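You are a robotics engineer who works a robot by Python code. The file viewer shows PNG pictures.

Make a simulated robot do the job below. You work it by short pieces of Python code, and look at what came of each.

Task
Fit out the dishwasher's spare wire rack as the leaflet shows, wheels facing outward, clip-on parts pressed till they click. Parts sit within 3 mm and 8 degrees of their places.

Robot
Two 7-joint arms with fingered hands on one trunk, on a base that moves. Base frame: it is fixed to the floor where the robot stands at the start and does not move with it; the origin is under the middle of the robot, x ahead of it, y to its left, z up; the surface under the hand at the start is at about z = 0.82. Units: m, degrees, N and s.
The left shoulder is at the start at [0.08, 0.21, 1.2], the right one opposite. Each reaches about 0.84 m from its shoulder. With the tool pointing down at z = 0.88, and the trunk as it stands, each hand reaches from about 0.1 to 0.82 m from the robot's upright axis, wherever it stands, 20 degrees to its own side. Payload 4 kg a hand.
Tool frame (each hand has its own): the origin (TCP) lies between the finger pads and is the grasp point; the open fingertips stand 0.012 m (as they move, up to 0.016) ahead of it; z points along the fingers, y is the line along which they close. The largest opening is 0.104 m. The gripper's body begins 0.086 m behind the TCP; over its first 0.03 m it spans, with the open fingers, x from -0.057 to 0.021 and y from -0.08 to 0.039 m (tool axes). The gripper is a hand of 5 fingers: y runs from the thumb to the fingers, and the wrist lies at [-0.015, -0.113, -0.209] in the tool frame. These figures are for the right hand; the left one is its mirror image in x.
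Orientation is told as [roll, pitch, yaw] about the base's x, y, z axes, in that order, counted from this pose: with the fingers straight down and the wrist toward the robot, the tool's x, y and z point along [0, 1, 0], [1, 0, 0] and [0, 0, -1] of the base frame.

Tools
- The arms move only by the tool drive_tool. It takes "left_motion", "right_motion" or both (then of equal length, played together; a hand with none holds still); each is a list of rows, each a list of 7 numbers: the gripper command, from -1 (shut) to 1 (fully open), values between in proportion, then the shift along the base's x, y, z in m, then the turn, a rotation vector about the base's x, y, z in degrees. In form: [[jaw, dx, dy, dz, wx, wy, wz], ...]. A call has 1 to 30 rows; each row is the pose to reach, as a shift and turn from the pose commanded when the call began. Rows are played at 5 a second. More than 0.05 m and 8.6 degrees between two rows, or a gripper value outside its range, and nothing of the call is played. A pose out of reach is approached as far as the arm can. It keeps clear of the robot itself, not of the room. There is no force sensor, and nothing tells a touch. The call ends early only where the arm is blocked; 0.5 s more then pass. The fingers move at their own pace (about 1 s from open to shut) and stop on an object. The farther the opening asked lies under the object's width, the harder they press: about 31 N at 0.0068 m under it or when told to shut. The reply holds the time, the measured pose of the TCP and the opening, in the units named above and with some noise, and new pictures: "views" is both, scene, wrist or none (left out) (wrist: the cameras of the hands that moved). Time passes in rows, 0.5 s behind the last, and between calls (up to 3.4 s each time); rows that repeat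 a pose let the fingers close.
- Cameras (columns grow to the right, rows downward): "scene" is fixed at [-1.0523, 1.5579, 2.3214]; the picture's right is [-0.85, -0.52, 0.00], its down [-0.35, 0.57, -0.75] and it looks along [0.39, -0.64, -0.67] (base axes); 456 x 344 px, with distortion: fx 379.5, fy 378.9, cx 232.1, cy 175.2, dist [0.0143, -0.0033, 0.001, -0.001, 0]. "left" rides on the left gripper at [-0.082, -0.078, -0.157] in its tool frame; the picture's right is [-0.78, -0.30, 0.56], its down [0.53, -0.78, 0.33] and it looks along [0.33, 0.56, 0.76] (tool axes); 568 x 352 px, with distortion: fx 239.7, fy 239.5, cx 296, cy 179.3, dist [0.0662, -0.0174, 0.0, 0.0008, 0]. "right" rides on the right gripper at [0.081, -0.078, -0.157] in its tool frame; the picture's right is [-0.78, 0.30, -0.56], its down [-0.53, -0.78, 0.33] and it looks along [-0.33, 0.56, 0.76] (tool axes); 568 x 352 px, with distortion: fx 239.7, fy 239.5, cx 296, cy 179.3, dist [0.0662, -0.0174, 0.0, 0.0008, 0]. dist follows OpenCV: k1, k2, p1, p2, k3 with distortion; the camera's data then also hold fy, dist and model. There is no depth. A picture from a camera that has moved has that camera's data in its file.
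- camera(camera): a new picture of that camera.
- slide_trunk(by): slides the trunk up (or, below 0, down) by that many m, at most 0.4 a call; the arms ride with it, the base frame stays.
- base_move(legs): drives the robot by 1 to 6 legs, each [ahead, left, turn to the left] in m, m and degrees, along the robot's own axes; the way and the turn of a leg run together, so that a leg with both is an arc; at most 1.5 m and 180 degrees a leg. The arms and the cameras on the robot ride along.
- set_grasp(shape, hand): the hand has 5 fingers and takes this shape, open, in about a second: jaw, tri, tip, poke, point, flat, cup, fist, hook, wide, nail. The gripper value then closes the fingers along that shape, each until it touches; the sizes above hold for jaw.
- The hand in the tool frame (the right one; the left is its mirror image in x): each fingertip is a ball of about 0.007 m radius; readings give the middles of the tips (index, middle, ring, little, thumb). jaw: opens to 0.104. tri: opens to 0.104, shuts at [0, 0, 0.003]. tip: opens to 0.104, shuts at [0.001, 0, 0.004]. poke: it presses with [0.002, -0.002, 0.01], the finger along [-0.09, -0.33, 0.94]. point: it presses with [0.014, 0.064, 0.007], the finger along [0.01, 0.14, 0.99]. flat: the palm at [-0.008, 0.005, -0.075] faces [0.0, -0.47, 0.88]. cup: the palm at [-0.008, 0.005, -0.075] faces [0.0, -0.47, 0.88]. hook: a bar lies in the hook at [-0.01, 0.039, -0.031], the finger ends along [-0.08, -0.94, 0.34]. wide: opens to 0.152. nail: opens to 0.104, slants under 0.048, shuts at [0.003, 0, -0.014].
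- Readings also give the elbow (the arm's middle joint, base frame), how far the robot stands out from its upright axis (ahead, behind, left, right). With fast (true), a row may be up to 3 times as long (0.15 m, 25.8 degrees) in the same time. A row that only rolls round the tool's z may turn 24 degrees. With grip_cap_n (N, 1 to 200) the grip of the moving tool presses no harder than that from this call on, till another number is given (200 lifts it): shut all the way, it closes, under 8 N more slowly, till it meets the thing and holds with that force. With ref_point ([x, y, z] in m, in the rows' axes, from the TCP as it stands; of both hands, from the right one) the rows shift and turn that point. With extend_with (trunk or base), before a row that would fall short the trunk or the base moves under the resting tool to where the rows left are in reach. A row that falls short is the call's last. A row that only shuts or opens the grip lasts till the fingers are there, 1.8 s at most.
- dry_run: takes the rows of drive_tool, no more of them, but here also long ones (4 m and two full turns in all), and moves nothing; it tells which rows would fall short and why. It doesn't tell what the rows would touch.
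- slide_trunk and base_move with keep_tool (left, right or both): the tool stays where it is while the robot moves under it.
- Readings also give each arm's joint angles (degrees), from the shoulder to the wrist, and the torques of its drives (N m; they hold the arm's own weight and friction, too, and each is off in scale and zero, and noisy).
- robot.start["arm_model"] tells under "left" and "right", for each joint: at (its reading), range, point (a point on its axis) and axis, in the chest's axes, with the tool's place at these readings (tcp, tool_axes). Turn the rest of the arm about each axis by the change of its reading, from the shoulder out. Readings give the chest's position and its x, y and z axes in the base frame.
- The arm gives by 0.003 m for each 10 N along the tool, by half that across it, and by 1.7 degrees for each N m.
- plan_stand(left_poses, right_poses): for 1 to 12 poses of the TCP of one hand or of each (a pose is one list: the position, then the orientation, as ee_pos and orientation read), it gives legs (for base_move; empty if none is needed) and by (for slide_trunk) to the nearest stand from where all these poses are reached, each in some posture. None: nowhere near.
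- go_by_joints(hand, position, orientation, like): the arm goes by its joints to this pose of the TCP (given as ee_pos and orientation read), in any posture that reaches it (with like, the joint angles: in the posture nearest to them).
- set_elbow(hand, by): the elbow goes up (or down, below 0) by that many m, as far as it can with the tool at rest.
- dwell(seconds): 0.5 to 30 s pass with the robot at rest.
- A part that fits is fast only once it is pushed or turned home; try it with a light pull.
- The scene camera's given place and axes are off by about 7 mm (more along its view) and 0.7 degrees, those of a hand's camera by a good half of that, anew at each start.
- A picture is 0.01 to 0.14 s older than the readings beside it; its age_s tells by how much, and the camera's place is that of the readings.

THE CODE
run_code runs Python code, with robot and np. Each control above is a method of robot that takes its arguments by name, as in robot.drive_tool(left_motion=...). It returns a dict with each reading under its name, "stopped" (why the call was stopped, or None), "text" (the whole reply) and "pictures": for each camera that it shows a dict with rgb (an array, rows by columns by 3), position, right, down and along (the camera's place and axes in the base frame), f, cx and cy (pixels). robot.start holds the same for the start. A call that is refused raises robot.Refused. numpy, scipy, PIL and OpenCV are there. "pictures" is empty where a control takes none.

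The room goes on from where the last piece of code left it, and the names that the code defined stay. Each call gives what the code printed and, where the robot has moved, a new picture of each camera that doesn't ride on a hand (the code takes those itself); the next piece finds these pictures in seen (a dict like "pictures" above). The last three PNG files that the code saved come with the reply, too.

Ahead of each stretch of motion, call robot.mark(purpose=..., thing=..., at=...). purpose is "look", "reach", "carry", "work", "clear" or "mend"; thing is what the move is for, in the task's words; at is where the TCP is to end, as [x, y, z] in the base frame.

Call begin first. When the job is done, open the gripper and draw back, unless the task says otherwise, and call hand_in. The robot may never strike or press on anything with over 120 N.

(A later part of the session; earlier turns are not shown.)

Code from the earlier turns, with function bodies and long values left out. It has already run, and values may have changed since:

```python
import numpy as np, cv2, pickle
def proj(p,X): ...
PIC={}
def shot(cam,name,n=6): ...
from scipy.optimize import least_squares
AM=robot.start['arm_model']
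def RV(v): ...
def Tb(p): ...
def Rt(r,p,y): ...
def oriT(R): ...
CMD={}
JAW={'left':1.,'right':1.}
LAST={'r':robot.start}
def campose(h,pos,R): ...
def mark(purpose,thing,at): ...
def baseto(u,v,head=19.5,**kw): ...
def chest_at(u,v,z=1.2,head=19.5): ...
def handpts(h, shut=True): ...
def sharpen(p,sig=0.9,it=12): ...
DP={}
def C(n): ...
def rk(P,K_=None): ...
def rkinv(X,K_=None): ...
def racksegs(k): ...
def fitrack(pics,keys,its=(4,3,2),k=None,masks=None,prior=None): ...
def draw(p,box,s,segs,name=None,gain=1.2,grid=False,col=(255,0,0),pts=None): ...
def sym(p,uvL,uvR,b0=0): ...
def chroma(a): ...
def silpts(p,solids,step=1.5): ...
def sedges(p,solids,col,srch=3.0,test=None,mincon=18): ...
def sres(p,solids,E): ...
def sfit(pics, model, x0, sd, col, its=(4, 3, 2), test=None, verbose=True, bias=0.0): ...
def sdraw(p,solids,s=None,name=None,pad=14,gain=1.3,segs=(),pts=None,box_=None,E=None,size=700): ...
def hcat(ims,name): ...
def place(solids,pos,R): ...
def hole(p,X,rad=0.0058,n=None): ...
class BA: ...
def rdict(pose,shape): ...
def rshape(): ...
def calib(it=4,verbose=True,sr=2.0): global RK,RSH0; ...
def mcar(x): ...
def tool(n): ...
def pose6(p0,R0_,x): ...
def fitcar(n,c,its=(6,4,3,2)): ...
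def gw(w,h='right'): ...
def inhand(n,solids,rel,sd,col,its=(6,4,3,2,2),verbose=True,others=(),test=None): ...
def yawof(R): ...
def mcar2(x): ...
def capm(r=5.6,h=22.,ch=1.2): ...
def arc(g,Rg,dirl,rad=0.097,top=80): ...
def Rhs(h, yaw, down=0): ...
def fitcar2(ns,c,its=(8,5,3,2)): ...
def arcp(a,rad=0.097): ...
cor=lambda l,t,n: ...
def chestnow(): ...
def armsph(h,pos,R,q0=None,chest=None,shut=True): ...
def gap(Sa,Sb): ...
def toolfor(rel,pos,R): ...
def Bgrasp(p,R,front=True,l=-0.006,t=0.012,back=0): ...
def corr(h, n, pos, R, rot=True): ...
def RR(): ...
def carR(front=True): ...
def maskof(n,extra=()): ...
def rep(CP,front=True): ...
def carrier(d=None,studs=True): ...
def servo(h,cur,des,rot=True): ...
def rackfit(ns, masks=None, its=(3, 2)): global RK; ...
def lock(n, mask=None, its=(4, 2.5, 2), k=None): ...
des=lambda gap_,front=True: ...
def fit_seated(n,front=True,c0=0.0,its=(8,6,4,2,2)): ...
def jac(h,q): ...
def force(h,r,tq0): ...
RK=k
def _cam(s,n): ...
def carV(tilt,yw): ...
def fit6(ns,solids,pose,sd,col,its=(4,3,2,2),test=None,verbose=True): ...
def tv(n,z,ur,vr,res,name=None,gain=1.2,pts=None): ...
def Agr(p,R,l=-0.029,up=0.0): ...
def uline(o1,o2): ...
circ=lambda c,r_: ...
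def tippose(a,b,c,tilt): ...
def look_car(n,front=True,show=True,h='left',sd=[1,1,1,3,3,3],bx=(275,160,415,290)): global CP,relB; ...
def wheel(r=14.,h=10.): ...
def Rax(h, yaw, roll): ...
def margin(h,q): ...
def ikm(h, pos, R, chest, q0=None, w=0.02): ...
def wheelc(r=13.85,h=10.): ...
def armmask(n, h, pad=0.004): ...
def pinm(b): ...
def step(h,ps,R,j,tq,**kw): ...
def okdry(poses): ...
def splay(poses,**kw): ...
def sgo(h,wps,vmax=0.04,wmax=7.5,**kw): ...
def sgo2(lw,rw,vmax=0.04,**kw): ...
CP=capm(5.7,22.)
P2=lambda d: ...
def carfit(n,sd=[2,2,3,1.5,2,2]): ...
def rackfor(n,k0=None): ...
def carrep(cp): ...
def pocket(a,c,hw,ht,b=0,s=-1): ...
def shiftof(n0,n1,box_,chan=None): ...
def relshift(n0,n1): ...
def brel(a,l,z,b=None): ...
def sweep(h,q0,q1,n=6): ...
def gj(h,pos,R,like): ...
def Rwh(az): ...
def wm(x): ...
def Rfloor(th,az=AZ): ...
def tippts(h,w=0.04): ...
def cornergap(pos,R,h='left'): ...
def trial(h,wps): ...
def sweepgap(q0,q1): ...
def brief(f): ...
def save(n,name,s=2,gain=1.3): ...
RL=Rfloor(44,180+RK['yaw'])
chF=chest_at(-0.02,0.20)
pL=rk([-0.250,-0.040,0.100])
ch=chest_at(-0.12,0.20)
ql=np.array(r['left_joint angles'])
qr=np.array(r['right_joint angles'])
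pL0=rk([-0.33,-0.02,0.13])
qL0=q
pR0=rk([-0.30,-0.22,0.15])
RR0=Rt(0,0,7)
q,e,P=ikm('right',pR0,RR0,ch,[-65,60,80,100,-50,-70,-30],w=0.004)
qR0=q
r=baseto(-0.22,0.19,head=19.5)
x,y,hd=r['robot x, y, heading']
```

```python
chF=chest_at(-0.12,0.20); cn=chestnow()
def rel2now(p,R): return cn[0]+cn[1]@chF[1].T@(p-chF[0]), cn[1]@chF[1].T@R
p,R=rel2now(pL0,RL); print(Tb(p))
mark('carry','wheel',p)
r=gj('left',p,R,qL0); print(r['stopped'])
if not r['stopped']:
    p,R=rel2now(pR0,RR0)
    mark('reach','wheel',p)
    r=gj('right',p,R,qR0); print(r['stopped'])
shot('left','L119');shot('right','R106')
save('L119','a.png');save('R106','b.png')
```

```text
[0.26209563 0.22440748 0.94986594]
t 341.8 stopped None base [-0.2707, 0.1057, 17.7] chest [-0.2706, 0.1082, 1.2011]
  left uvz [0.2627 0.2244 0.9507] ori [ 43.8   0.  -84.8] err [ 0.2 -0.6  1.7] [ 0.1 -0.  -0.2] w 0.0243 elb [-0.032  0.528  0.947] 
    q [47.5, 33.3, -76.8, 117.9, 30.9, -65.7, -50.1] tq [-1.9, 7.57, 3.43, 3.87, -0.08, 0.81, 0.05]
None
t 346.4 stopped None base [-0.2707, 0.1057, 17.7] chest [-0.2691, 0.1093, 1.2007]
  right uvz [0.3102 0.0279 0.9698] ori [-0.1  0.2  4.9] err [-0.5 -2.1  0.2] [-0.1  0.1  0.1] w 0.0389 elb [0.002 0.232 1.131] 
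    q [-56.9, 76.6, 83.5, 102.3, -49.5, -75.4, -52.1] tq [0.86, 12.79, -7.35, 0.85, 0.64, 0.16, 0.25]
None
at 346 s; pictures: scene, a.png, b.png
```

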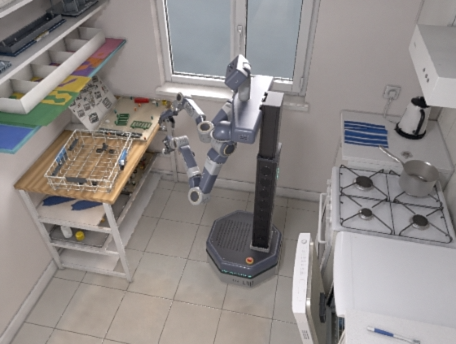

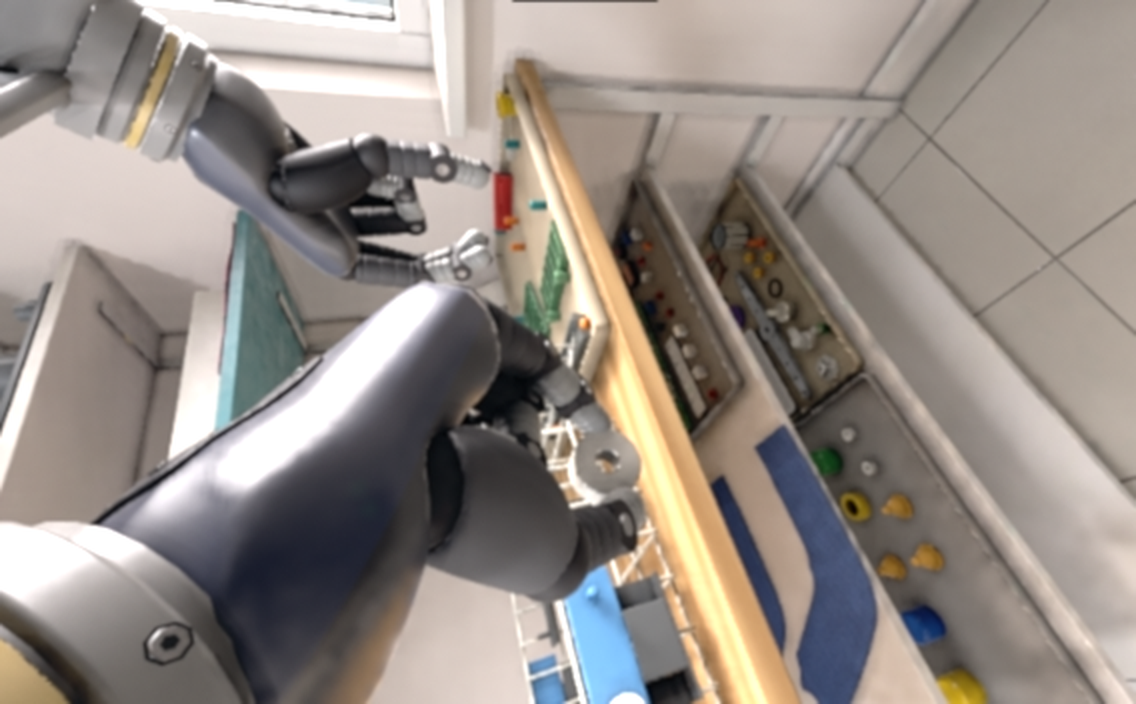

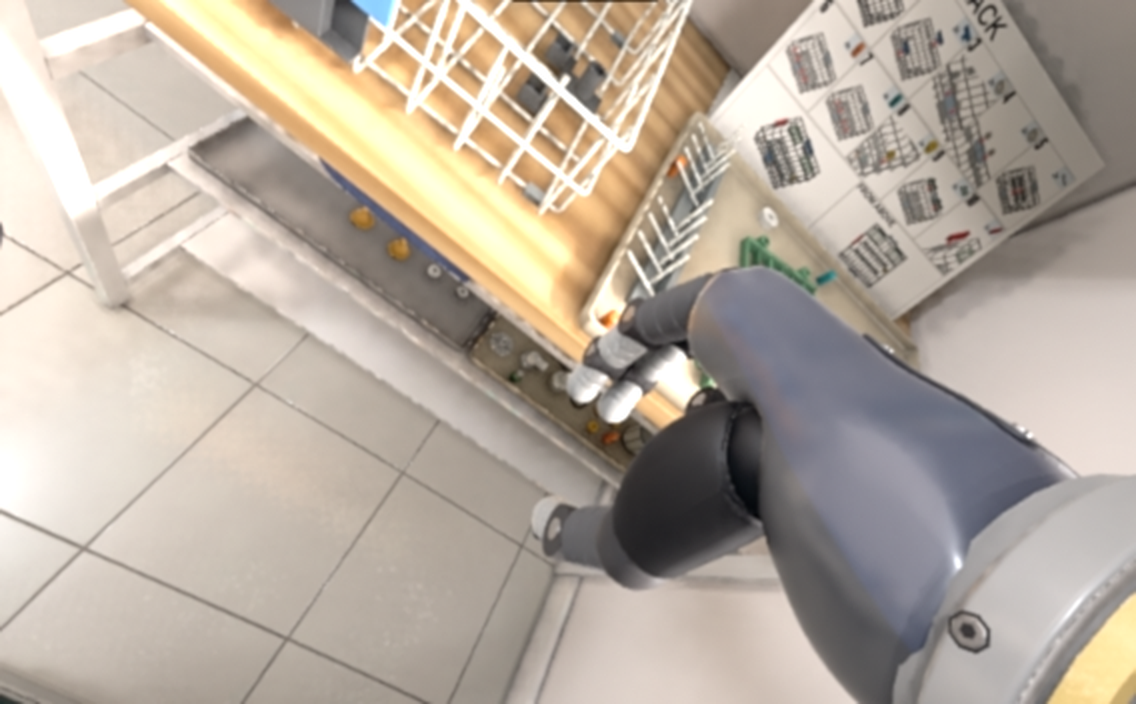

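```python
mark('carry','wheel',pL0)
r=baseto(-0.12,0.20)
pLf=rk([-0.193,-0.040,0.089])-RL@np.array([0.0007,0,0.0037])
SL=armsph('left',pLf,RL,q0=qL0)[3]
pin=rk([-0.2005,-0.0393,0.089])
for (a,b,c,ro,pi,yw) in [(-0.20,-0.17,0.14,0,0,7),(-0.20,-0.19,0.14,0,0,30),(-0.20,-0.16,0.14,20,0,7),(-0.20,-0.15,0.135,30,0,20),(-0.19,-0.14,0.14,30,0,7),(-0.19,-0.14,0.14,45,-10,7)]:
    p=rk([a,b,c]);R=Rt(ro,pi,yw)
    q,e,P,SR=armsph('right',p,R,shut=False)
    cp=campose('right',p,R)
    cam=dict(PIC['R106']); cam.update(cp) if isinstance(cp,dict) else None
    print((a,b,c,ro,pi,yw),q.round(0),round(e,4),gap(SL,SR),np.round(proj(cam,pin)),rkinv(cam['position']).round(3),np.linalg.norm(cam['position']-pin).round(3))
```

```text
t 348.2 stopped None base [-0.1823, 0.1462, 19.2] chest [-0.18, 0.1501, 1.2004]
  left uvz [0.3583 0.2496 0.9507] ori [ 43.7  -0.2 -83.2] err [-1.3 -1.   1.2] [-0.   0.1 -0.2] w 0.0251 elb [0.054 0.543 0.949] 
    q [47.5, 33.2, -76.8, 118.2, 30.8, -65.9, -50.1] tq [-1.53, 7.34, 2.68, 3.97, -0.26, 0.79, 0.11]
  right uvz [0.4119 0.0524 0.9698] ori [-0.1  0.1  6.5] err [-0.2 -2.7 -0.1] [-0.  -0.1 -0. ] w 0.0389 elb [0.1   0.248 1.128] 
    q [-56.9, 76.6, 83.5, 102.4, -49.5, -75.4, -52.1] tq [0.17, 13.22, -7.06, 1.0, 0.68, 0.21, 0.15]
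(-0.2, -0.17, 0.14, 0, 0, 7) [-50.  78.  80.  75. -56. -64. -34.] 0.0023 (np.float64(0.065), 14, 4) [121. 156.] [-0.278 -0.089  0.297] 0.227
(-0.2, -0.19, 0.14, 0, 0, 30) [-40.  80.  82.  71. -45. -76. -63.] 0.0019 (np.float64(0.07), 15, 7) [158. 102.] [-0.303 -0.146  0.297] 0.255
(-0.2, -0.16, 0.14, 20, 0, 7) [-43.  82.  90.  75. -43. -72. -40.] 0.0017 (np.float64(0.058), 5, 19) [160. 194.] [-0.278 -0.137  0.315] 0.258
(-0.2, -0.15, 0.135, 30, 0, 20) [-32.  82.  94.  64. -38. -82. -48.] 0.0028 (np.float64(0.044), 15, 7) [199. 188.] [-0.274 -0.175  0.311] 0.271
(-0.19, -0.14, 0.14, 30, 0, 7) [-40.  83.  94.  71. -39. -73. -39.] 0.002 (np.float64(0.036), 5, 19) [188. 222.] [-0.268 -0.148  0.316] 0.261
(-0.19, -0.14, 0.14, 45, -10, 7) [-35.  81. 104.  72. -20. -79. -51.] 0.0022 (np.float64(0.035), 5, 19) [203. 243.] [-0.296 -0.193  0.292] 0.272
at 348 s; pictures: scene
```

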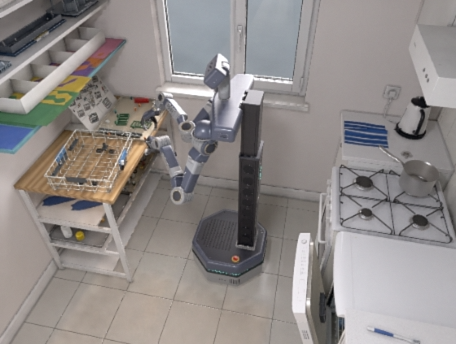

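```python
jc=JAW['left']; jr=JAW['right']
pLa=rk([-0.236,-0.040,0.090])-RL@np.array([0.0007,0,0.0037])
pRa=rk([-0.155,-0.165,0.142])
mark('carry','wheel',pLa)
r=sgo2([(pLa,RL,jc)],[(pRa,RR0,jr)],vmax=0.025)
shot('left','L120');shot('right','R107')
save('L120','a.png');save('R107','b.png')
```

```text
t 350.4 stopped None base [-0.1823, 0.1462, 19.2] chest [-0.1795, 0.1503, 1.2005]
  left uvz [0.453  0.2382 0.9121] ori [ 44.2   0.  -83.1] err [ 0.5 -2.9 -0.5] [ 0.  -0.2 -0.3] w 0.0251 elb [0.105 0.536 0.969] 
    q [35.3, 41.1, -69.8, 95.6, 37.2, -52.4, -54.7] tq [-1.78, 10.5, 4.0, 4.16, -0.08, 0.95, 0.03]
  right uvz [0.5515 0.1258 0.9616] ori [-0.1  0.   6.9] err [ 0.  -1.7 -0.8] [-0.1 -0.  -0.1] w 0.0389 elb [0.158 0.209 1.144] 
    q [-43.3, 79.5, 78.5, 62.4, -58.6, -61.6, -28.3] tq [0.46, 16.22, -6.45, 1.47, 0.39, 0.53, 0.14]
at 350 s; pictures: scene, a.png, b.png
```

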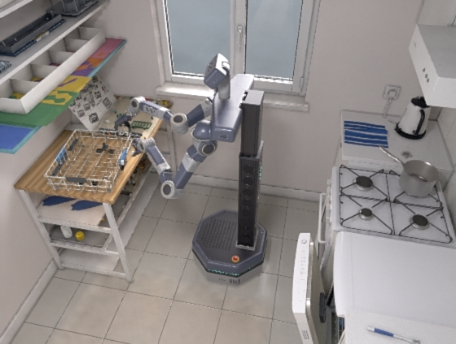

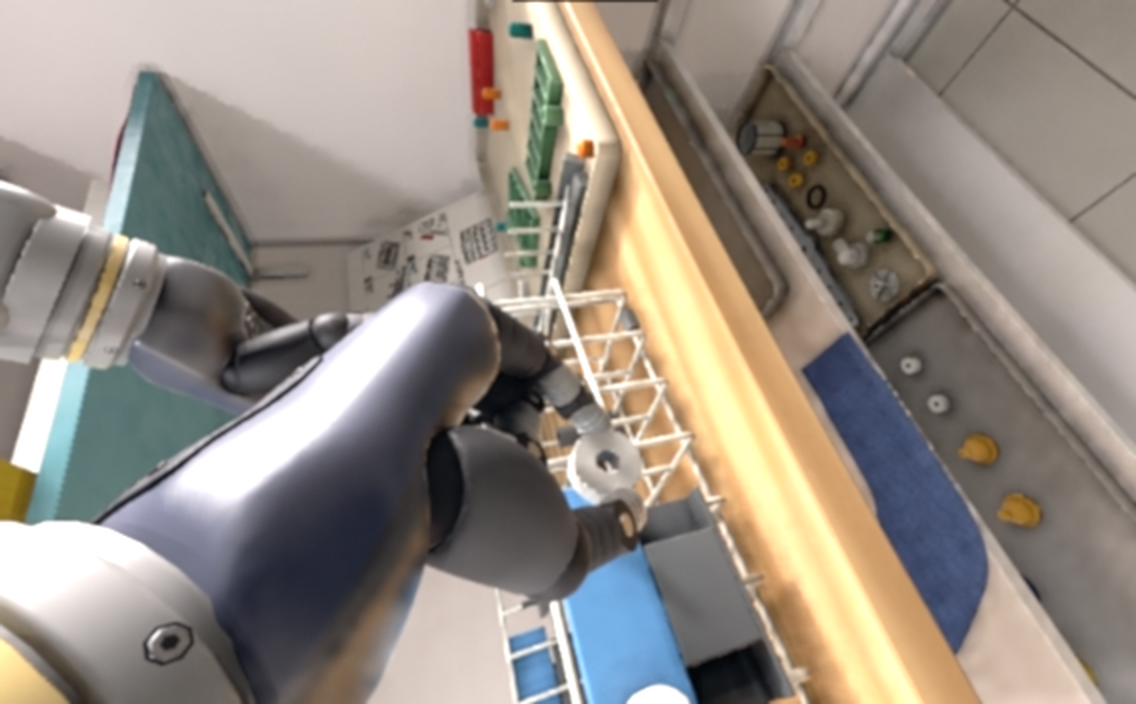

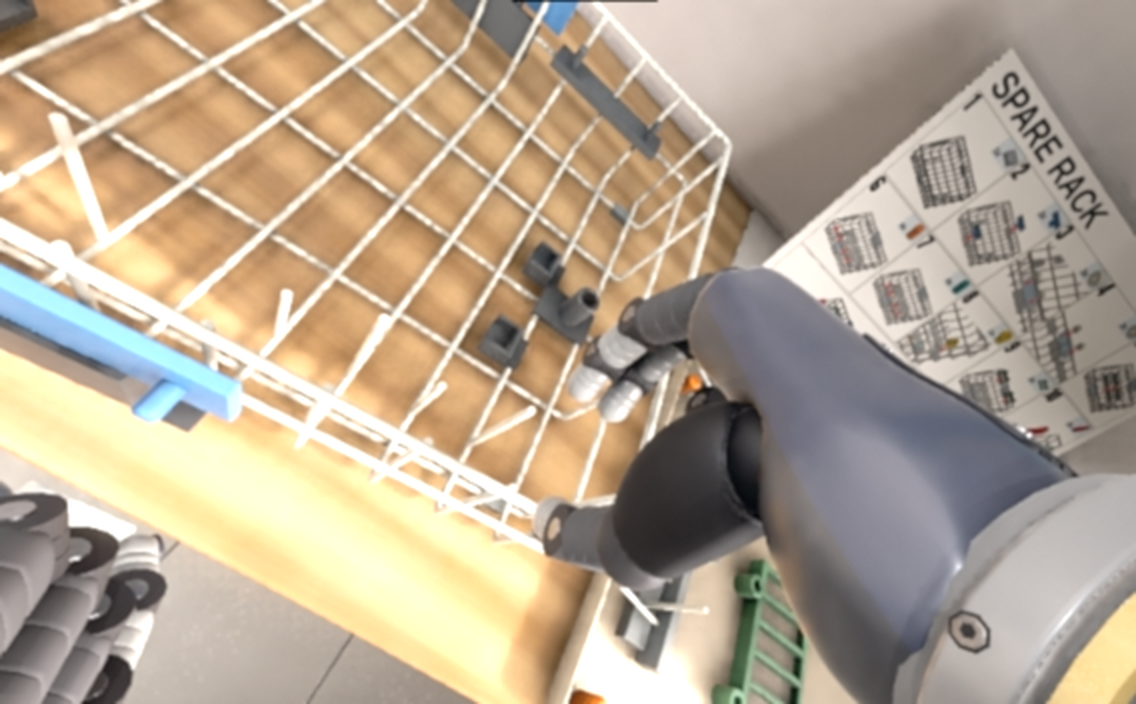

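```python
for f in (maskof,armmask,carfit,carrep,pinm,fit6): brief(f)
k=rackfor('R107',RK); print({a:round(float(k[a]),4) for a in('u','v','yaw')},DP['R107'])
print(CP.keys() if isinstance(CP,dict) else CP)
```

```text
maskof : C n call1 =>p; handmask p call1 =>m; extra get_iter for_iter =>S; proj p, S call2 =>uv, uv; uv None None build_sl 0 build_tu [] -5000 > [] =>uv; len uv call1 2 bool(>) pop_jump jump_bac np zeros_like|self m call1 =>mm; cv2 fillConvexPoly|self mm cv2 convexHull|self uv astype|self np int32 call1 call1 1 call3 m cv2 dilate|self mm np ones|self (9, 9) np uint8 call2 call2 |= =>m; jump_bac m RET

armmask : meas h 2 call2 unpack_s =>tp, tR; handpts h True call2 =>s; build_li =>out; s get_iter for_iter =>x; tp, tR x None 3 binary_s @ + =>c, out; append|self c, x 3 [] pad + np array|self build_li (1, 0, 0) list_ext build_li (-1, 0, 0) list_ext build_li (0, 1, 0) list_ext build_li (0, -1, 0) list_ext build_li (0, 0, 1) list_ext build_li (0, 0, -1) list_ext build_li call1 * 1.2 * + call1 jump_bac out RET

carfit : fit6 n build_li carrier None False call2 None 1 binary_s cp sd 'blue' (6, 4, 3, 2) False <code object <lambda> at  make_fun ('its', 'verbose', 'test' call8 RET

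carrep : cp 0 [] cp 1 [] np array|self build_li (0, 0.0192, 0) list_ext call1 @ + =>top, cp; 0 [] cp 1 [] np array|self build_li (0, -0.054, 0) list_ext call1 @ + =>bot; print 'top' rkinv top call1 1000.0 * round|self 1 call1 'tongue end' rkinv bot call1 1000.0 * round|self 1 call1 'rot' Rot from_matrix|self RR call0 T cp 1 [] @ carR True call1 T @ RR call0 @ call1 as_rotvec|self True ('degrees',) call1 round|self 1 call1 call6 return_c

pinm : np r_ cyl b 0 3.6 3 12.5 call5 cyl b 0 2.0 14.5 14.5 call5 build_tu [] 0.001 * build_li RET

fit6 : pose solids build_tu <code object m at 0x7fde3 make_fun set_func =>m; sfit ns get_iter k swap build_li swap get_iter for_iter =>k; C k call1 list_app jump_bac swap =>k; m np zeros|self 6 call1 sd, col its, test verbose ('its', 'test', 'verbose' call8 =>x, m; x call1 LAST 'pose' [] RET swap swap =>k; reraise

{'u': 0.6805, 'v': 0.309, 'yaw': 7.4106} [-1.70375673 -4.68916549  0.27863799 -0.04755265 -0.06030461  0.31198778]
[array([[ 5.70000000e-03,  0.00000000e+00,  6.00000000e-04],
       [ 5.50577721e-03,  1.47526856e-03,  6.00000000e-04],
       [ 4.93634480e-03,  2.85000000e-03,  6.00000000e-04],
       [ 4.03050865e-03,  4.03050865e-03,  6.00000000e-04],
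       [ 2.85000000e-03,  4.93634480e-03,  6.00000000e-04],
       [ 1.47526856e-03,  5.50577721e-03,  6.00000000e-04],
       [ 3.49024338e-19,  5.70000000e-03,  6.00000000e-04],
       [-1.47526856e-03,  5.50577721e-03,  6.00000000e-04],
       [-2.85000000e-03,  4.93634480e-03,  6.00000000e-04],
       [-4.03050865e-03,  4.03050865e-03,  6.00000000e-04],
       [-4.93634480e-03,  2.85000000e-03,  6.00000000e-04],
       [-5.50577721e-03,  1.47526856e-03,  6.00000000e-04],
       [-5.70000000e-03,  6.98048676e-19,  6.00000000e-04],
       [-5.50577721e-03, -1.47526856e-03,  6.00000000e-04],
       [-4.93634480e-03, -2.85000000e-03,  6.00000000e-04],
       [-4.03050865e-03, -4.03050865e-03,  6.00000000e-04],
       [-2.85000000e-03, -4.93634480e-03,  6.00000000e-04],
       [-1.47526856e-03, -5.50577721e-03,  6.00000000e-04],
       [-1.04707301e-18, -5.70000000e-03,  6.00000000e-04],
       [ 1.47526856e-03, -5.50577721e-03,  6.00000000e-04],
       [ 2.85000000e-03, -4.93634480e-03,  6.00000000e-04],
       [ 4.03050865e-03, -4.03050865e-03,  6.00000000e-04],
       [ 4.93634480e-03, -2.85000000e-03,  6.00000000e-04],
       [ 5.50577721e-03, -1.47526856e-03,  6.00000000e-04],
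       [ 5.70000000e-03,  0.00000000e+00,  2.08000000e-02],
       [ 5.50577721e-03,  1.47526856e-03,  2.08000000e-02],
       [ 4.93634480e-03,  2.85000000e-03,  2.08000000e-02],
       [ 4.03050865e-03,  4.03050865e-03,  2.08000000e-02],
       [ 2.85000000e-03,  4.93634480e-03,  2.08000000e-02],
       [ 1.47526856e-03,  5.50577721e-03,  2.08000000e-02],
       [ 3.49024338e-19,  5.70000000e-03,  2.08000000e-02],
       [-1.47526856e-03,  5.50577721e-03,  2.08000000e-02],
       [-2.85000000e-03,  4.93634480e-03,  2.08000000e-02],
       [-4.03050865e-03,  4.03050865e-03,  2.08000000e-02],
       [-4.93634480e-03,  2.85000000e-03,  2.08000000e-02],
       [-5.50577721e-03,  1.47526856e-03,  2.08000000e-02],
       [-5.70000000e-03,  6.98048676e-19,  2.08000000e-02],
       [-5.50577721e-03, -1.47526856e-03,  2.08000000e-02],
       [-4.93634480e-03, -2.85000000e-03,  2.08000000e-02],
       [-4.03050865e-03, -4.03050865e-03,  2.08000000e-02],
       [-2.85000000e-03, -4.93634480e-03,  2.08000000e-02],
       [-1.47526856e-03, -5.50577721e-03,  2.08000000e-02],
       [-1.04707301e-18, -5.70000000e-03,  2.08000000e-02],
       [ 1.47526856e-03, -5.50577721e-03,  2.08000000e-02],
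       [ 2.85000000e-03, -4.93634480e-03,  2.08000000e-02],
       [ 4.03050865e-03, -4.03050865e-03,  2.08000000e-02],
       [ 4.93634480e-03, -2.85000000e-03,  2.08000000e-02],
       [ 5.50577721e-03, -1.47526856e-03,  2.08000000e-02],
       [ 4.50000000e-03,  0.00000000e+00,  2.20000000e-02],
       [ 4.34666622e-03,  1.16468570e-03,  2.20000000e-02],
       [ 3.89711432e-03,  2.25000000e-03,  2.20000000e-02],
       [ 3.18198052e-03,  3.18198052e-03,  2.20000000e-02],
       [ 2.25000000e-03,  3.89711432e-03,  2.20000000e-02],
       [ 1.16468570e-03,  4.34666622e-03,  2.20000000e-02],
       [ 2.75545530e-19,  4.50000000e-03,  2.20000000e-02],
       [-1.16468570e-03,  4.34666622e-03,  2.20000000e-02],
       [-2.25000000e-03,  3.89711432e-03,  2.20000000e-02],
       [-3.18198052e-03,  3.18198052e-03,  2.20000000e-02],
       [-3.89711432e-03,  2.25000000e-03,  2.20000000e-02],
       [-4.34666622e-03,  1.16468570e-03,  2.20000000e-02],
       [-4.50000000e-03,  5.51091060e-19,  2.20000000e-02],
       [-4.34666622e-03, -1.16468570e-03,  2.20000000e-02],
       [-3.89711432e-03, -2.25000000e-03,  2.20000000e-02],
       [-3.18198052e-03, -3.18198052e-03,  2.20000000e-02],
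       [-2.25000000e-03, -3.89711432e-03,  2.20000000e-02],
       [-1.16468570e-03, -4.34666622e-03,  2.20000000e-02],
       [-8.26636589e-19, -4.50000000e-03,  2.20000000e-02],
       [ 1.16468570e-03, -4.34666622e-03,  2.20000000e-02],
       [ 2.25000000e-03, -3.89711432e-03,  2.20000000e-02],
       [ 3.18198052e-03, -3.18198052e-03,  2.20000000e-02],
       [ 3.89711432e-03, -2.25000000e-03,  2.20000000e-02],
       [ 4.34666622e-03, -1.16468570e-03,  2.20000000e-02],
       [ 5.10000000e-03,  0.00000000e+00,  0.00000000e+00],
       [ 4.92622171e-03,  1.31997713e-03,  0.00000000e+00],
       [ 4.41672956e-03,  2.55000000e-03,  0.00000000e+00],
       [ 3.60624458e-03,  3.60624458e-03,  0.00000000e+00],
       [ 2.55000000e-03,  4.41672956e-03,  0.00000000e+00],
       [ 1.31997713e-03,  4.92622171e-03,  0.00000000e+00],
       [ 3.12284934e-19,  5.10000000e-03,  0.00000000e+00],
       [-1.31997713e-03,  4.92622171e-03,  0.00000000e+00],
       [-2.55000000e-03,  4.41672956e-03,  0.00000000e+00],
       [-3.60624458e-03,  3.60624458e-03,  0.00000000e+00],
       [-4.41672956e-03,  2.55000000e-03,  0.00000000e+00],
       [-4.92622171e-03,  1.31997713e-03,  0.00000000e+00],
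       [-5.10000000e-03,  6.24569868e-19,  0.00000000e+00],
       [-4.92622171e-03, -1.31997713e-03,  0.00000000e+00],
       [-4.41672956e-03, -2.55000000e-03,  0.00000000e+00],
       [-3.60624458e-03, -3.60624458e-03,  0.00000000e+00],
       [-2.55000000e-03, -4.41672956e-03,  0.00000000e+00],
       [-1.31997713e-03, -4.92622171e-03,  0.00000000e+00],
       [-9.36854801e-19, -5.10000000e-03,  0.00000000e+00],
       [ 1.31997713e-03, -4.92622171e-03,  0.00000000e+00],
       [ 2.55000000e-03, -4.41672956e-03,  0.00000000e+00],
       [ 3.60624458e-03, -3.60624458e-03,  0.00000000e+00],
       [ 4.41672956e-03, -2.55000000e-03,  0.00000000e+00],
       [ 4.92622171e-03, -1.31997713e-03,  0.00000000e+00]])]
at 350 s; pictures: none, as the robot has not moved
```

```python
import io,contextlib
def quiet(f,*a,**k):
    with contextlib.redirect_stdout(io.StringIO()): return f(*a,**k)
def handsph(h,pose,pad=0.004,shut=True):
    tp,tR=pose; out=[]
    for x in handpts(h,shut):
        c=tp+tR@x[:3]
        out.append(c+(x[3]+pad)*1.2*np.array([(1,0,0),(-1,0,0),(0,1,0),(0,-1,0),(0,0,1),(0,0,-1)]))
    return out
DP['R107']=np.zeros(6); DP['L120']=np.zeros(6)
mR=maskof('R107',handsph('left',tool('L120'))); mL=maskof('L120',handsph('right',tool('R107')))
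k0=dict(RK,u=0.682,v=0.313,yaw=7.2)
kR=fitrack([C('R107')],['u','v','yaw'],(6,4,3,2),k0,[mR])
kL=fitrack([C('L120')],['u','v','yaw'],(6,4,3,2),kR,[mL])
def rsegs(k=None): return [(rk(s[0],k),rk(s[1],k)) for s in racksegs(k or RK)]
draw(C('R107'),(0,0,400,300),3,rsegs(kR),'a.png',gain=0.9)
draw(C('L120'),(220,120,420,352),4,rsegs(kR),'b.png',gain=0.9)
```

```text
n [606] med 0.138 {'u': 0.6845, 'v': 0.3123, 'yaw': 7.0453}
n [52] med 0.144 {'u': 0.682, 'v': 0.3139, 'yaw': 6.8304}
at 350 s; pictures: a.png, b.png
```

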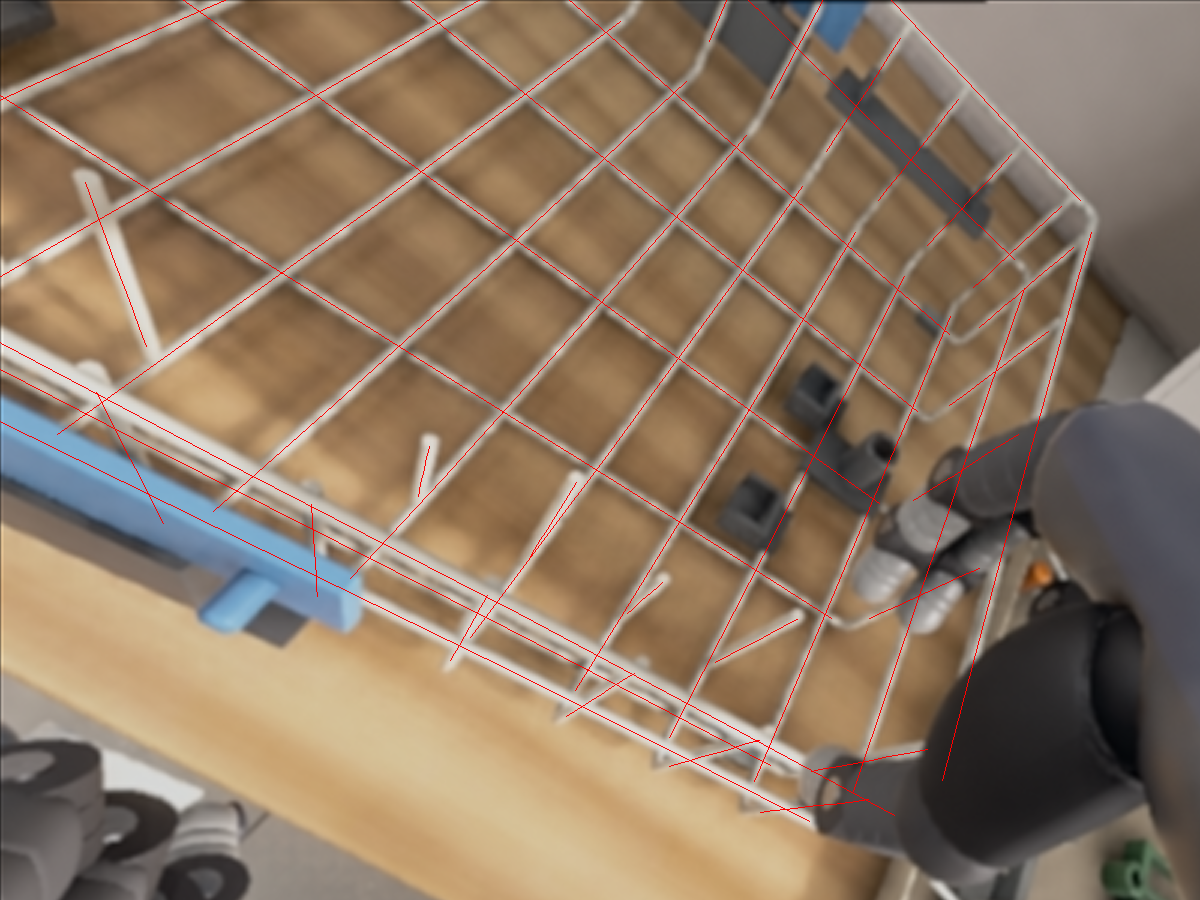

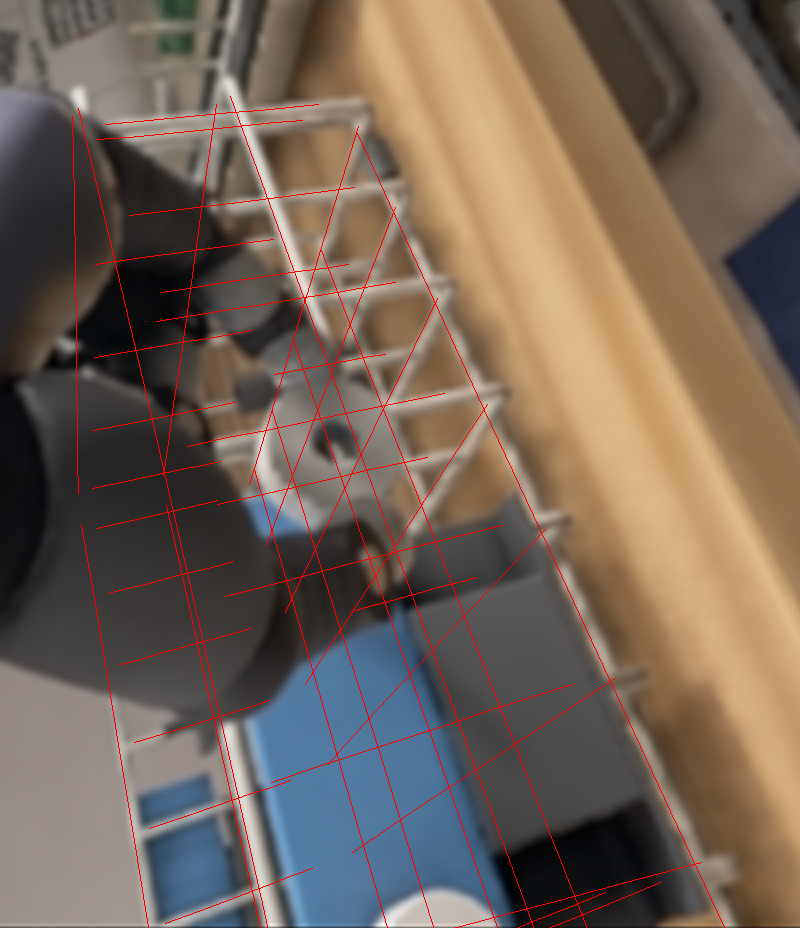

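```python
RK.update(kR); A_,B_=RR()[:,0],RR()[:,1]
lock('R107',mR); lock('L120',mL)
for n,h in(('R107','right'),('L120','left')): print(h,(rkinv(tool(n)[0])*1e3).round(1),(rkinv(CMD[h][0])*1e3).round(1))
tp,tR=tool('L120')
def axR(nv):
    nv=np.array(nv,float); nv/=np.linalg.norm(nv); x=np.cross([0,1,0],nv) if abs(nv[1])<0.9 else np.cross([1,0,0],nv); x/=np.linalg.norm(x); return np.c_[x,np.cross(nv,x),nv]
relW=(np.array([0.0007,0.0001,0.0037]),axR([-0.717,0.034,-0.697]))
Wp=(tp+tR@relW[0],tR@relW[1])
def ring(c,R,r,z,n=36): return [c+R@np.array([r*np.cos(t),r*np.sin(t),z]) for t in np.linspace(0,2*np.pi,n+1)]
def polysegs(P): return list(zip(P[:-1],P[1:]))
def wsegs(Wp):
    s=[]
    for r_,z in((0.01385,0.005),(0.01385,-0.005),(0.0045,0.005),(0.0045,-0.005)): s+=polysegs(ring(Wp[0],Wp[1],r_,z))
    return s
def psegs(tip,ax,r=0.0036,L=0.0125):
    R=axR(ax); s=[]
    for r_,z in((0.002,0),(r,-0.002),(r,-L)): s+=polysegs(ring(tip,R,r_,z,16))
    return s
pin=rk([-0.2005,-0.0393,0.089])
draw(sharpen(C('L120')),(275,200,335,265),12,wsegs(Wp),'a.png',gain=1.0)
draw(sharpen(C('R107')),(0,170,130,300),7,wsegs(Wp)+psegs(pin,-A_),'b.png',gain=0.8)
```

```text
lock R107 607 med 0.11 [-0.2 -0.   0.2] [-0.01 -0.04  0.  ]
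lock L120 50 med 0.14 [ 0.4 -1.3  1.2] [-0.   -0.04  0.04]
right [-155.5 -167.4  142.3] [-154.6 -167.   142. ]
left [-238.4  -45.    91.9] [-239.   -42.2   92.2]
at 350 s; pictures: a.png, b.png
```

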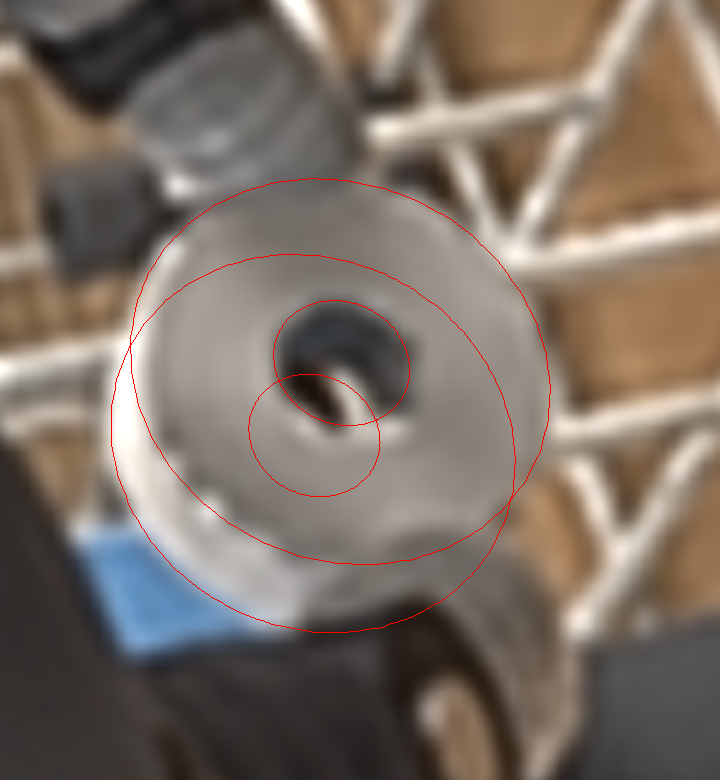

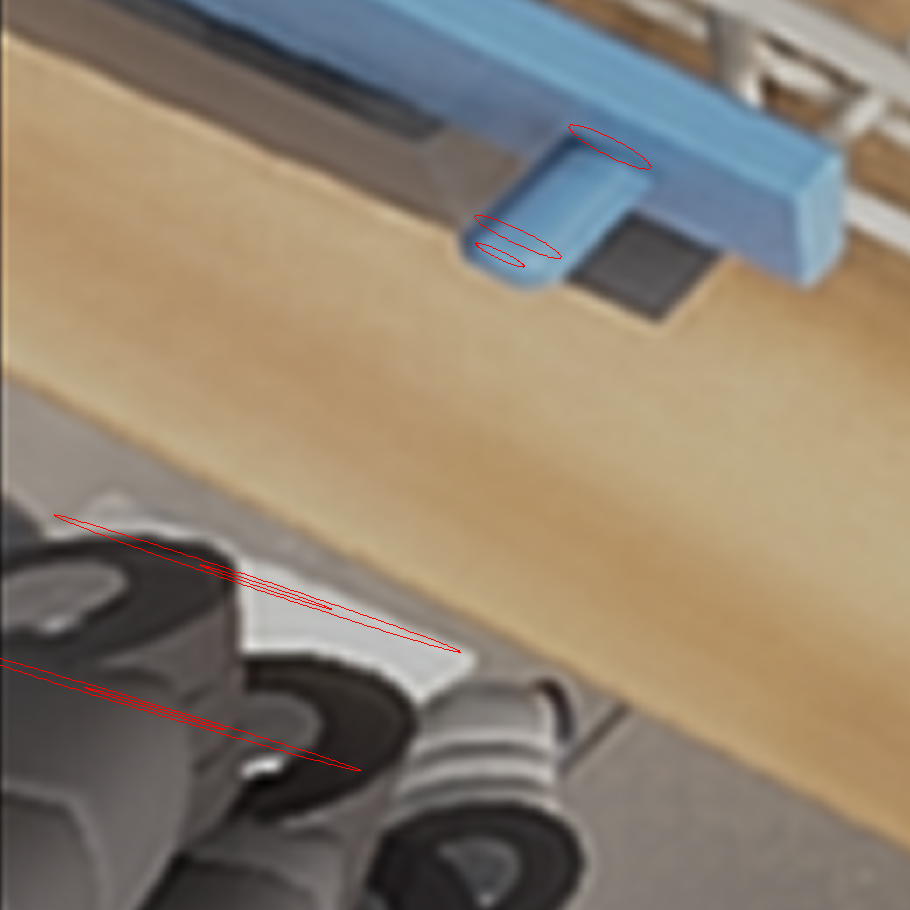

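```python
CAR=carrier(None,False)[:1]
print([np.round(np.ptp(s,axis=0)*1e3,1) for s in carrier()],[np.round(np.mean(s,axis=0)*1e3,1) for s in carrier()])
print(np.round(RR().T@carR(True),2))
cp0=(rk([-0.1847,0.0,0.0893]),carR(True))
cpF=fit6(['R107','L120'],CAR,cp0,[2,2,3,1.5,2,2],'blue',its=(6,4,3,2),verbose=True,test=lambda p,uv:True) if False else None
try:
    cpF=fit6(['R107','L120'],CAR,cp0,[2,2,3,1.5,2,2],'blue',its=(6,4,3,2),verbose=True)
    print((rkinv(cpF[0])*1e3).round(1)); carrep(cpF)
except Exception as e: print('ERR',repr(e))
S=place(carrier(),*cpF)
a=sdraw(C('R107'),S,box_=(0,110,140,240),size=700); b=sdraw(C('L120'),S,box_=(260,220,380,352),size=700); hcat([a,b],'a.png')
```

```text
[array([114.6,  38.5,   5.9]), array([37.9, 34.8,  4.4]), array([ 7.6,  7.6, 11. ]), array([ 7.6,  7.6, 11. ])] [array([-0.,  0.,  0.]), array([  0. , -36.7,   0. ]), array([-40. ,  -0. ,   8.4]), array([40. , -0. ,  8.4])]
[[ 0.  0. -1.]
 [-1.  0.  0.]
 [ 0.  1.  0.]]
n [162, 85] med 0.19 x [-0.8   0.12  2.36  3.01  1.25 -1.17] sd [0.22 0.09 0.06 0.11 0.14 0.36]
[-187.1    0.8   89.4]
top [-188.1    0.4  108.6] tongue end [-184.2    1.9   35.5] rot [ 1.2 -3.   1.2]
at 350 s; pictures: a.png
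```

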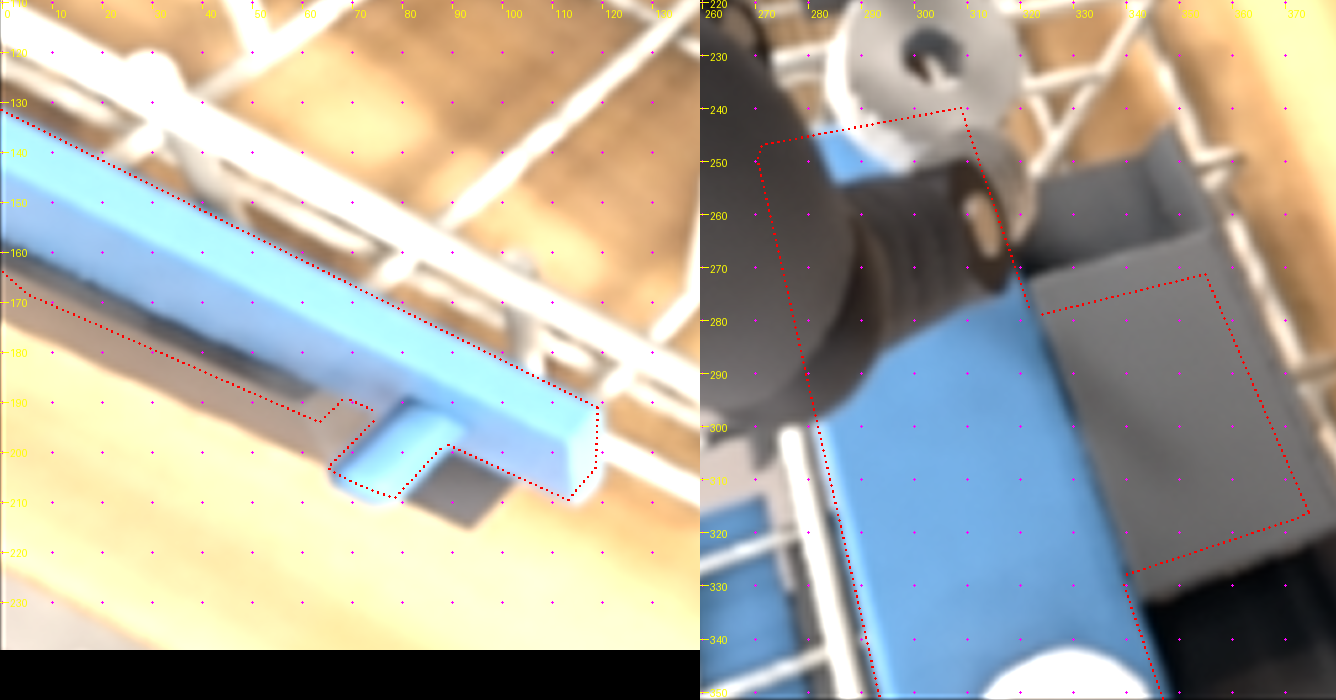

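```python
from scipy.spatial.transform import Rotation as Rot
def ringd(p,uv,c,R,r,z):
    P=proj(p,np.array(ring(c,R,r,z,180)))
    d=np.linalg.norm(P-uv,axis=1); i=d.argmin(); ctr=P.mean(0)
    t=P[(i+1)%180]-P[i-1 if i>0 else 179]; n=np.array([t[1],-t[0]]); n/=np.linalg.norm(n)+1e-9
    if n@(P[i]-ctr)<0: n=-n
    return (uv-P[i])@n
def fitwheel(obs,W0,sd=(2,2,2,5,5)):
    def pose(x): 
        Rr=RV(W0[1]@np.array([x[3],x[4],0]))@W0[1]; return W0[0]+x[:3]*1e-3,Rr
    def f(x):
        c,R=pose(x); out=[]
        for n,uv,r_,z in obs: out.append(ringd(C(n),np.array(uv),c,R,r_,z)/0.35)
        return np.r_[out,x/np.array(sd)]
    s=least_squares(f,np.zeros(5),loss='soft_l1',diff_step=None,x_scale=1.0,jac='3-point'); print(s.x.round(2),(s.fun[:-5]*0.35).round(1))
    return pose(s.x)
def px(o,s,pts): return [(o[0]+x/s-0.5,o[1]+y/s-0.5) for x,y in pts]
obs=[('L120',u,0.01385,0.005) for u in px((275,200),12,[(320,182),(556,380),(152,360),(215,505),(470,240),(200,225)])]
obs+=[('L120',u,0.0045,0.005) for u in px((275,200),12,[(278,355),(345,300),(417,375),(355,437),(395,325)])]
obs+=[('L120',u,0.01385,-0.005) for u in px((275,200),12,[(108,420),(165,555),(290,628)])]
obs+=[('L118',u,0.0045,-0.005) for u in px((275,200),12,[(285,364),(330,364),(378,415)])] if False else []
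obs+=[('R107',u,0.01385,-0.005) for u in px((0,170),7,[(240,562),(360,607),(450,645)])]
Wf=fitwheel(obs,Wp)
print('wheel',(rkinv(Wf[0])*1e3).round(1),'normal',(RR().T@Wf[1][:,2]).round(3))
pax=cpF[1][:,2]; ptip=cpF[0]+cpF[1]@np.array([0.040,0,0.0145]); print('pin',(rkinv(ptip)*1e3).round(1),(RR().T@pax).round(3))
draw(sharpen(C('L120')),(275,200,335,265),12,wsegs(Wf),'a.png',gain=1.0)
draw(sharpen(C('R107')),(0,170,130,300),7,wsegs(Wf)+psegs(ptip,pax),'b.png',gain=0.8)
```

```text
[ 0.57  0.3  -0.44  1.62  3.02] [-0.   0.2 -0.8 -0.  -0.2 -0.2  0.5  0.4 -0.   0.5  0.1  0.4  0.  -0.2
  0.1 -0.2 -0.1]
wheel [-234.7  -45.1   89.3] normal [-0.999 -0.007 -0.053]
pin [-200.6  -39.5   87.9] [-0.998 -0.021 -0.053]
at 350 s; pictures: a.png, b.png
```

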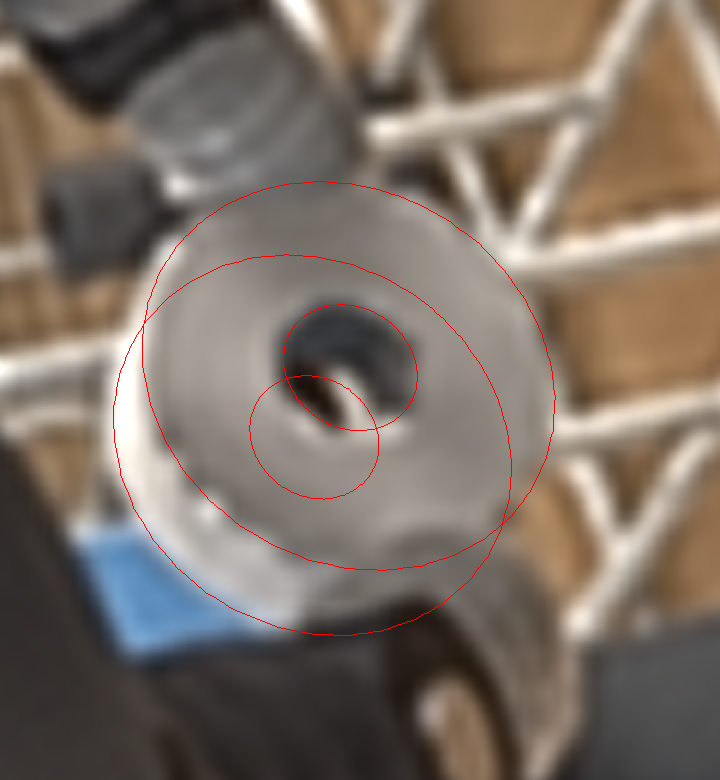

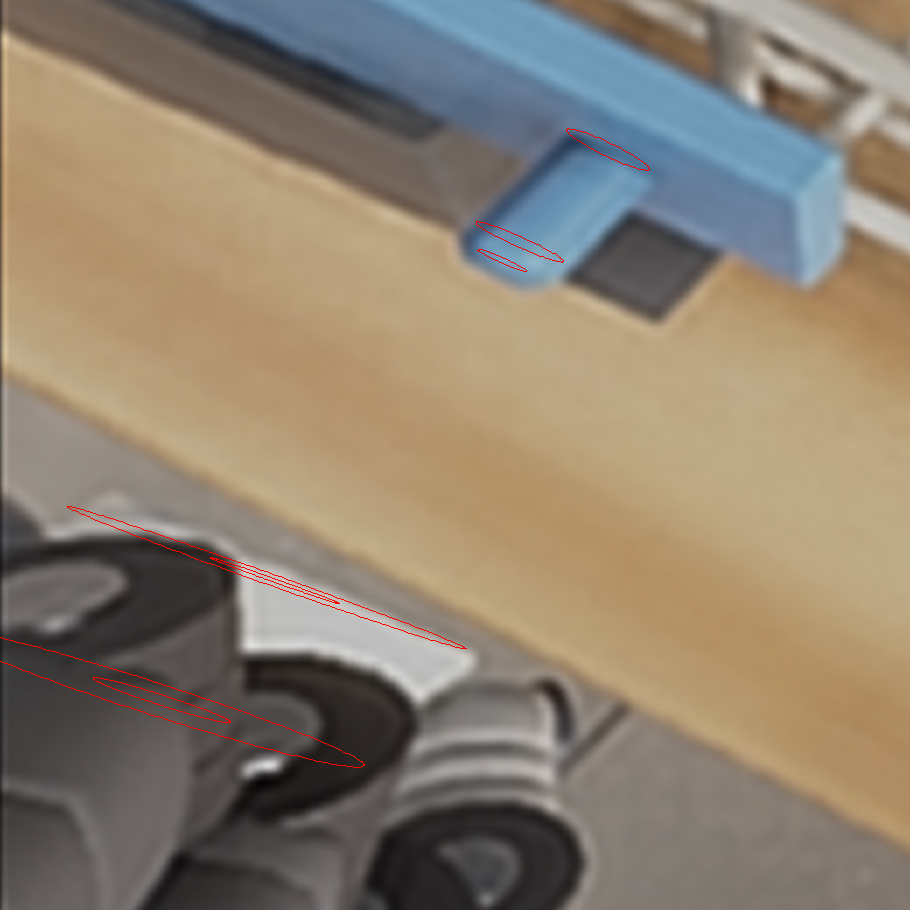

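```python
relW=(tool('L120')[1].T@(Wf[0]-tool('L120')[0]),tool('L120')[1].T@Wf[1])
d=ptip+pax*0.009-Wf[0]; d-=B_*0.001
p1=CMD['left'][0]+d; RL1=CMD['left'][1]
mark('carry','wheel',p1+A_*0.016)
r=sgo('left',[(p1,RL1,jc)],vmax=0.009)
tqL=r['left_joint torques']
def both(nl,nr):
    shot('left',nl);shot('right',nr)
    DP[nl]=np.zeros(6);DP[nr]=np.zeros(6)
    mR=maskof(nr,handsph('left',tool(nl))); mL=maskof(nl,handsph('right',tool(nr)))
    lock(nr,mR); lock(nl,mL)
both('L121','R108')
tp,tR=tool('L121'); Wp=(tp+tR@relW[0],tR@relW[1]); print('wheel',(rkinv(Wp[0])*1e3).round(1),(RR().T@Wp[1][:,2]).round(3))
draw(sharpen(C('L121')),(265,190,345,275),10,wsegs(Wp)+psegs(ptip,pax),'a.png',gain=1.0)
draw(sharpen(C('R108')),(20,160,130,260),8,wsegs(Wp)+psegs(ptip,pax),'b.png',gain=0.8)
```

```text
t 352.1 stopped None base [-0.1823, 0.1462, 19.2] chest [-0.1785, 0.1513, 1.2002]
  left uvz [0.4759 0.2463 0.9118] ori [ 44.1  -0.2 -83. ] err [-0.9 -2.2  1.1] [-0.2 -0.1 -0.2] w 0.0251 elb [0.116 0.538 0.98 ] 
    q [33.7, 44.0, -68.1, 90.4, 41.3, -50.2, -57.5] tq [-2.29, 11.5, 4.14, 4.19, -0.11, 0.86, 0.14]
lock R108 579 med 0.11 [-0.3 -0.   0.2] [-0.01 -0.04  0.01]
lock L121 63 med 0.18 [ 0.1 -0.9  0.3] [0.22 0.14 0.07]
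wheel [-209.3  -40.7   88.4] [-0.999 -0.007 -0.052]
at 352 s; pictures: scene, a.png, b.png
```

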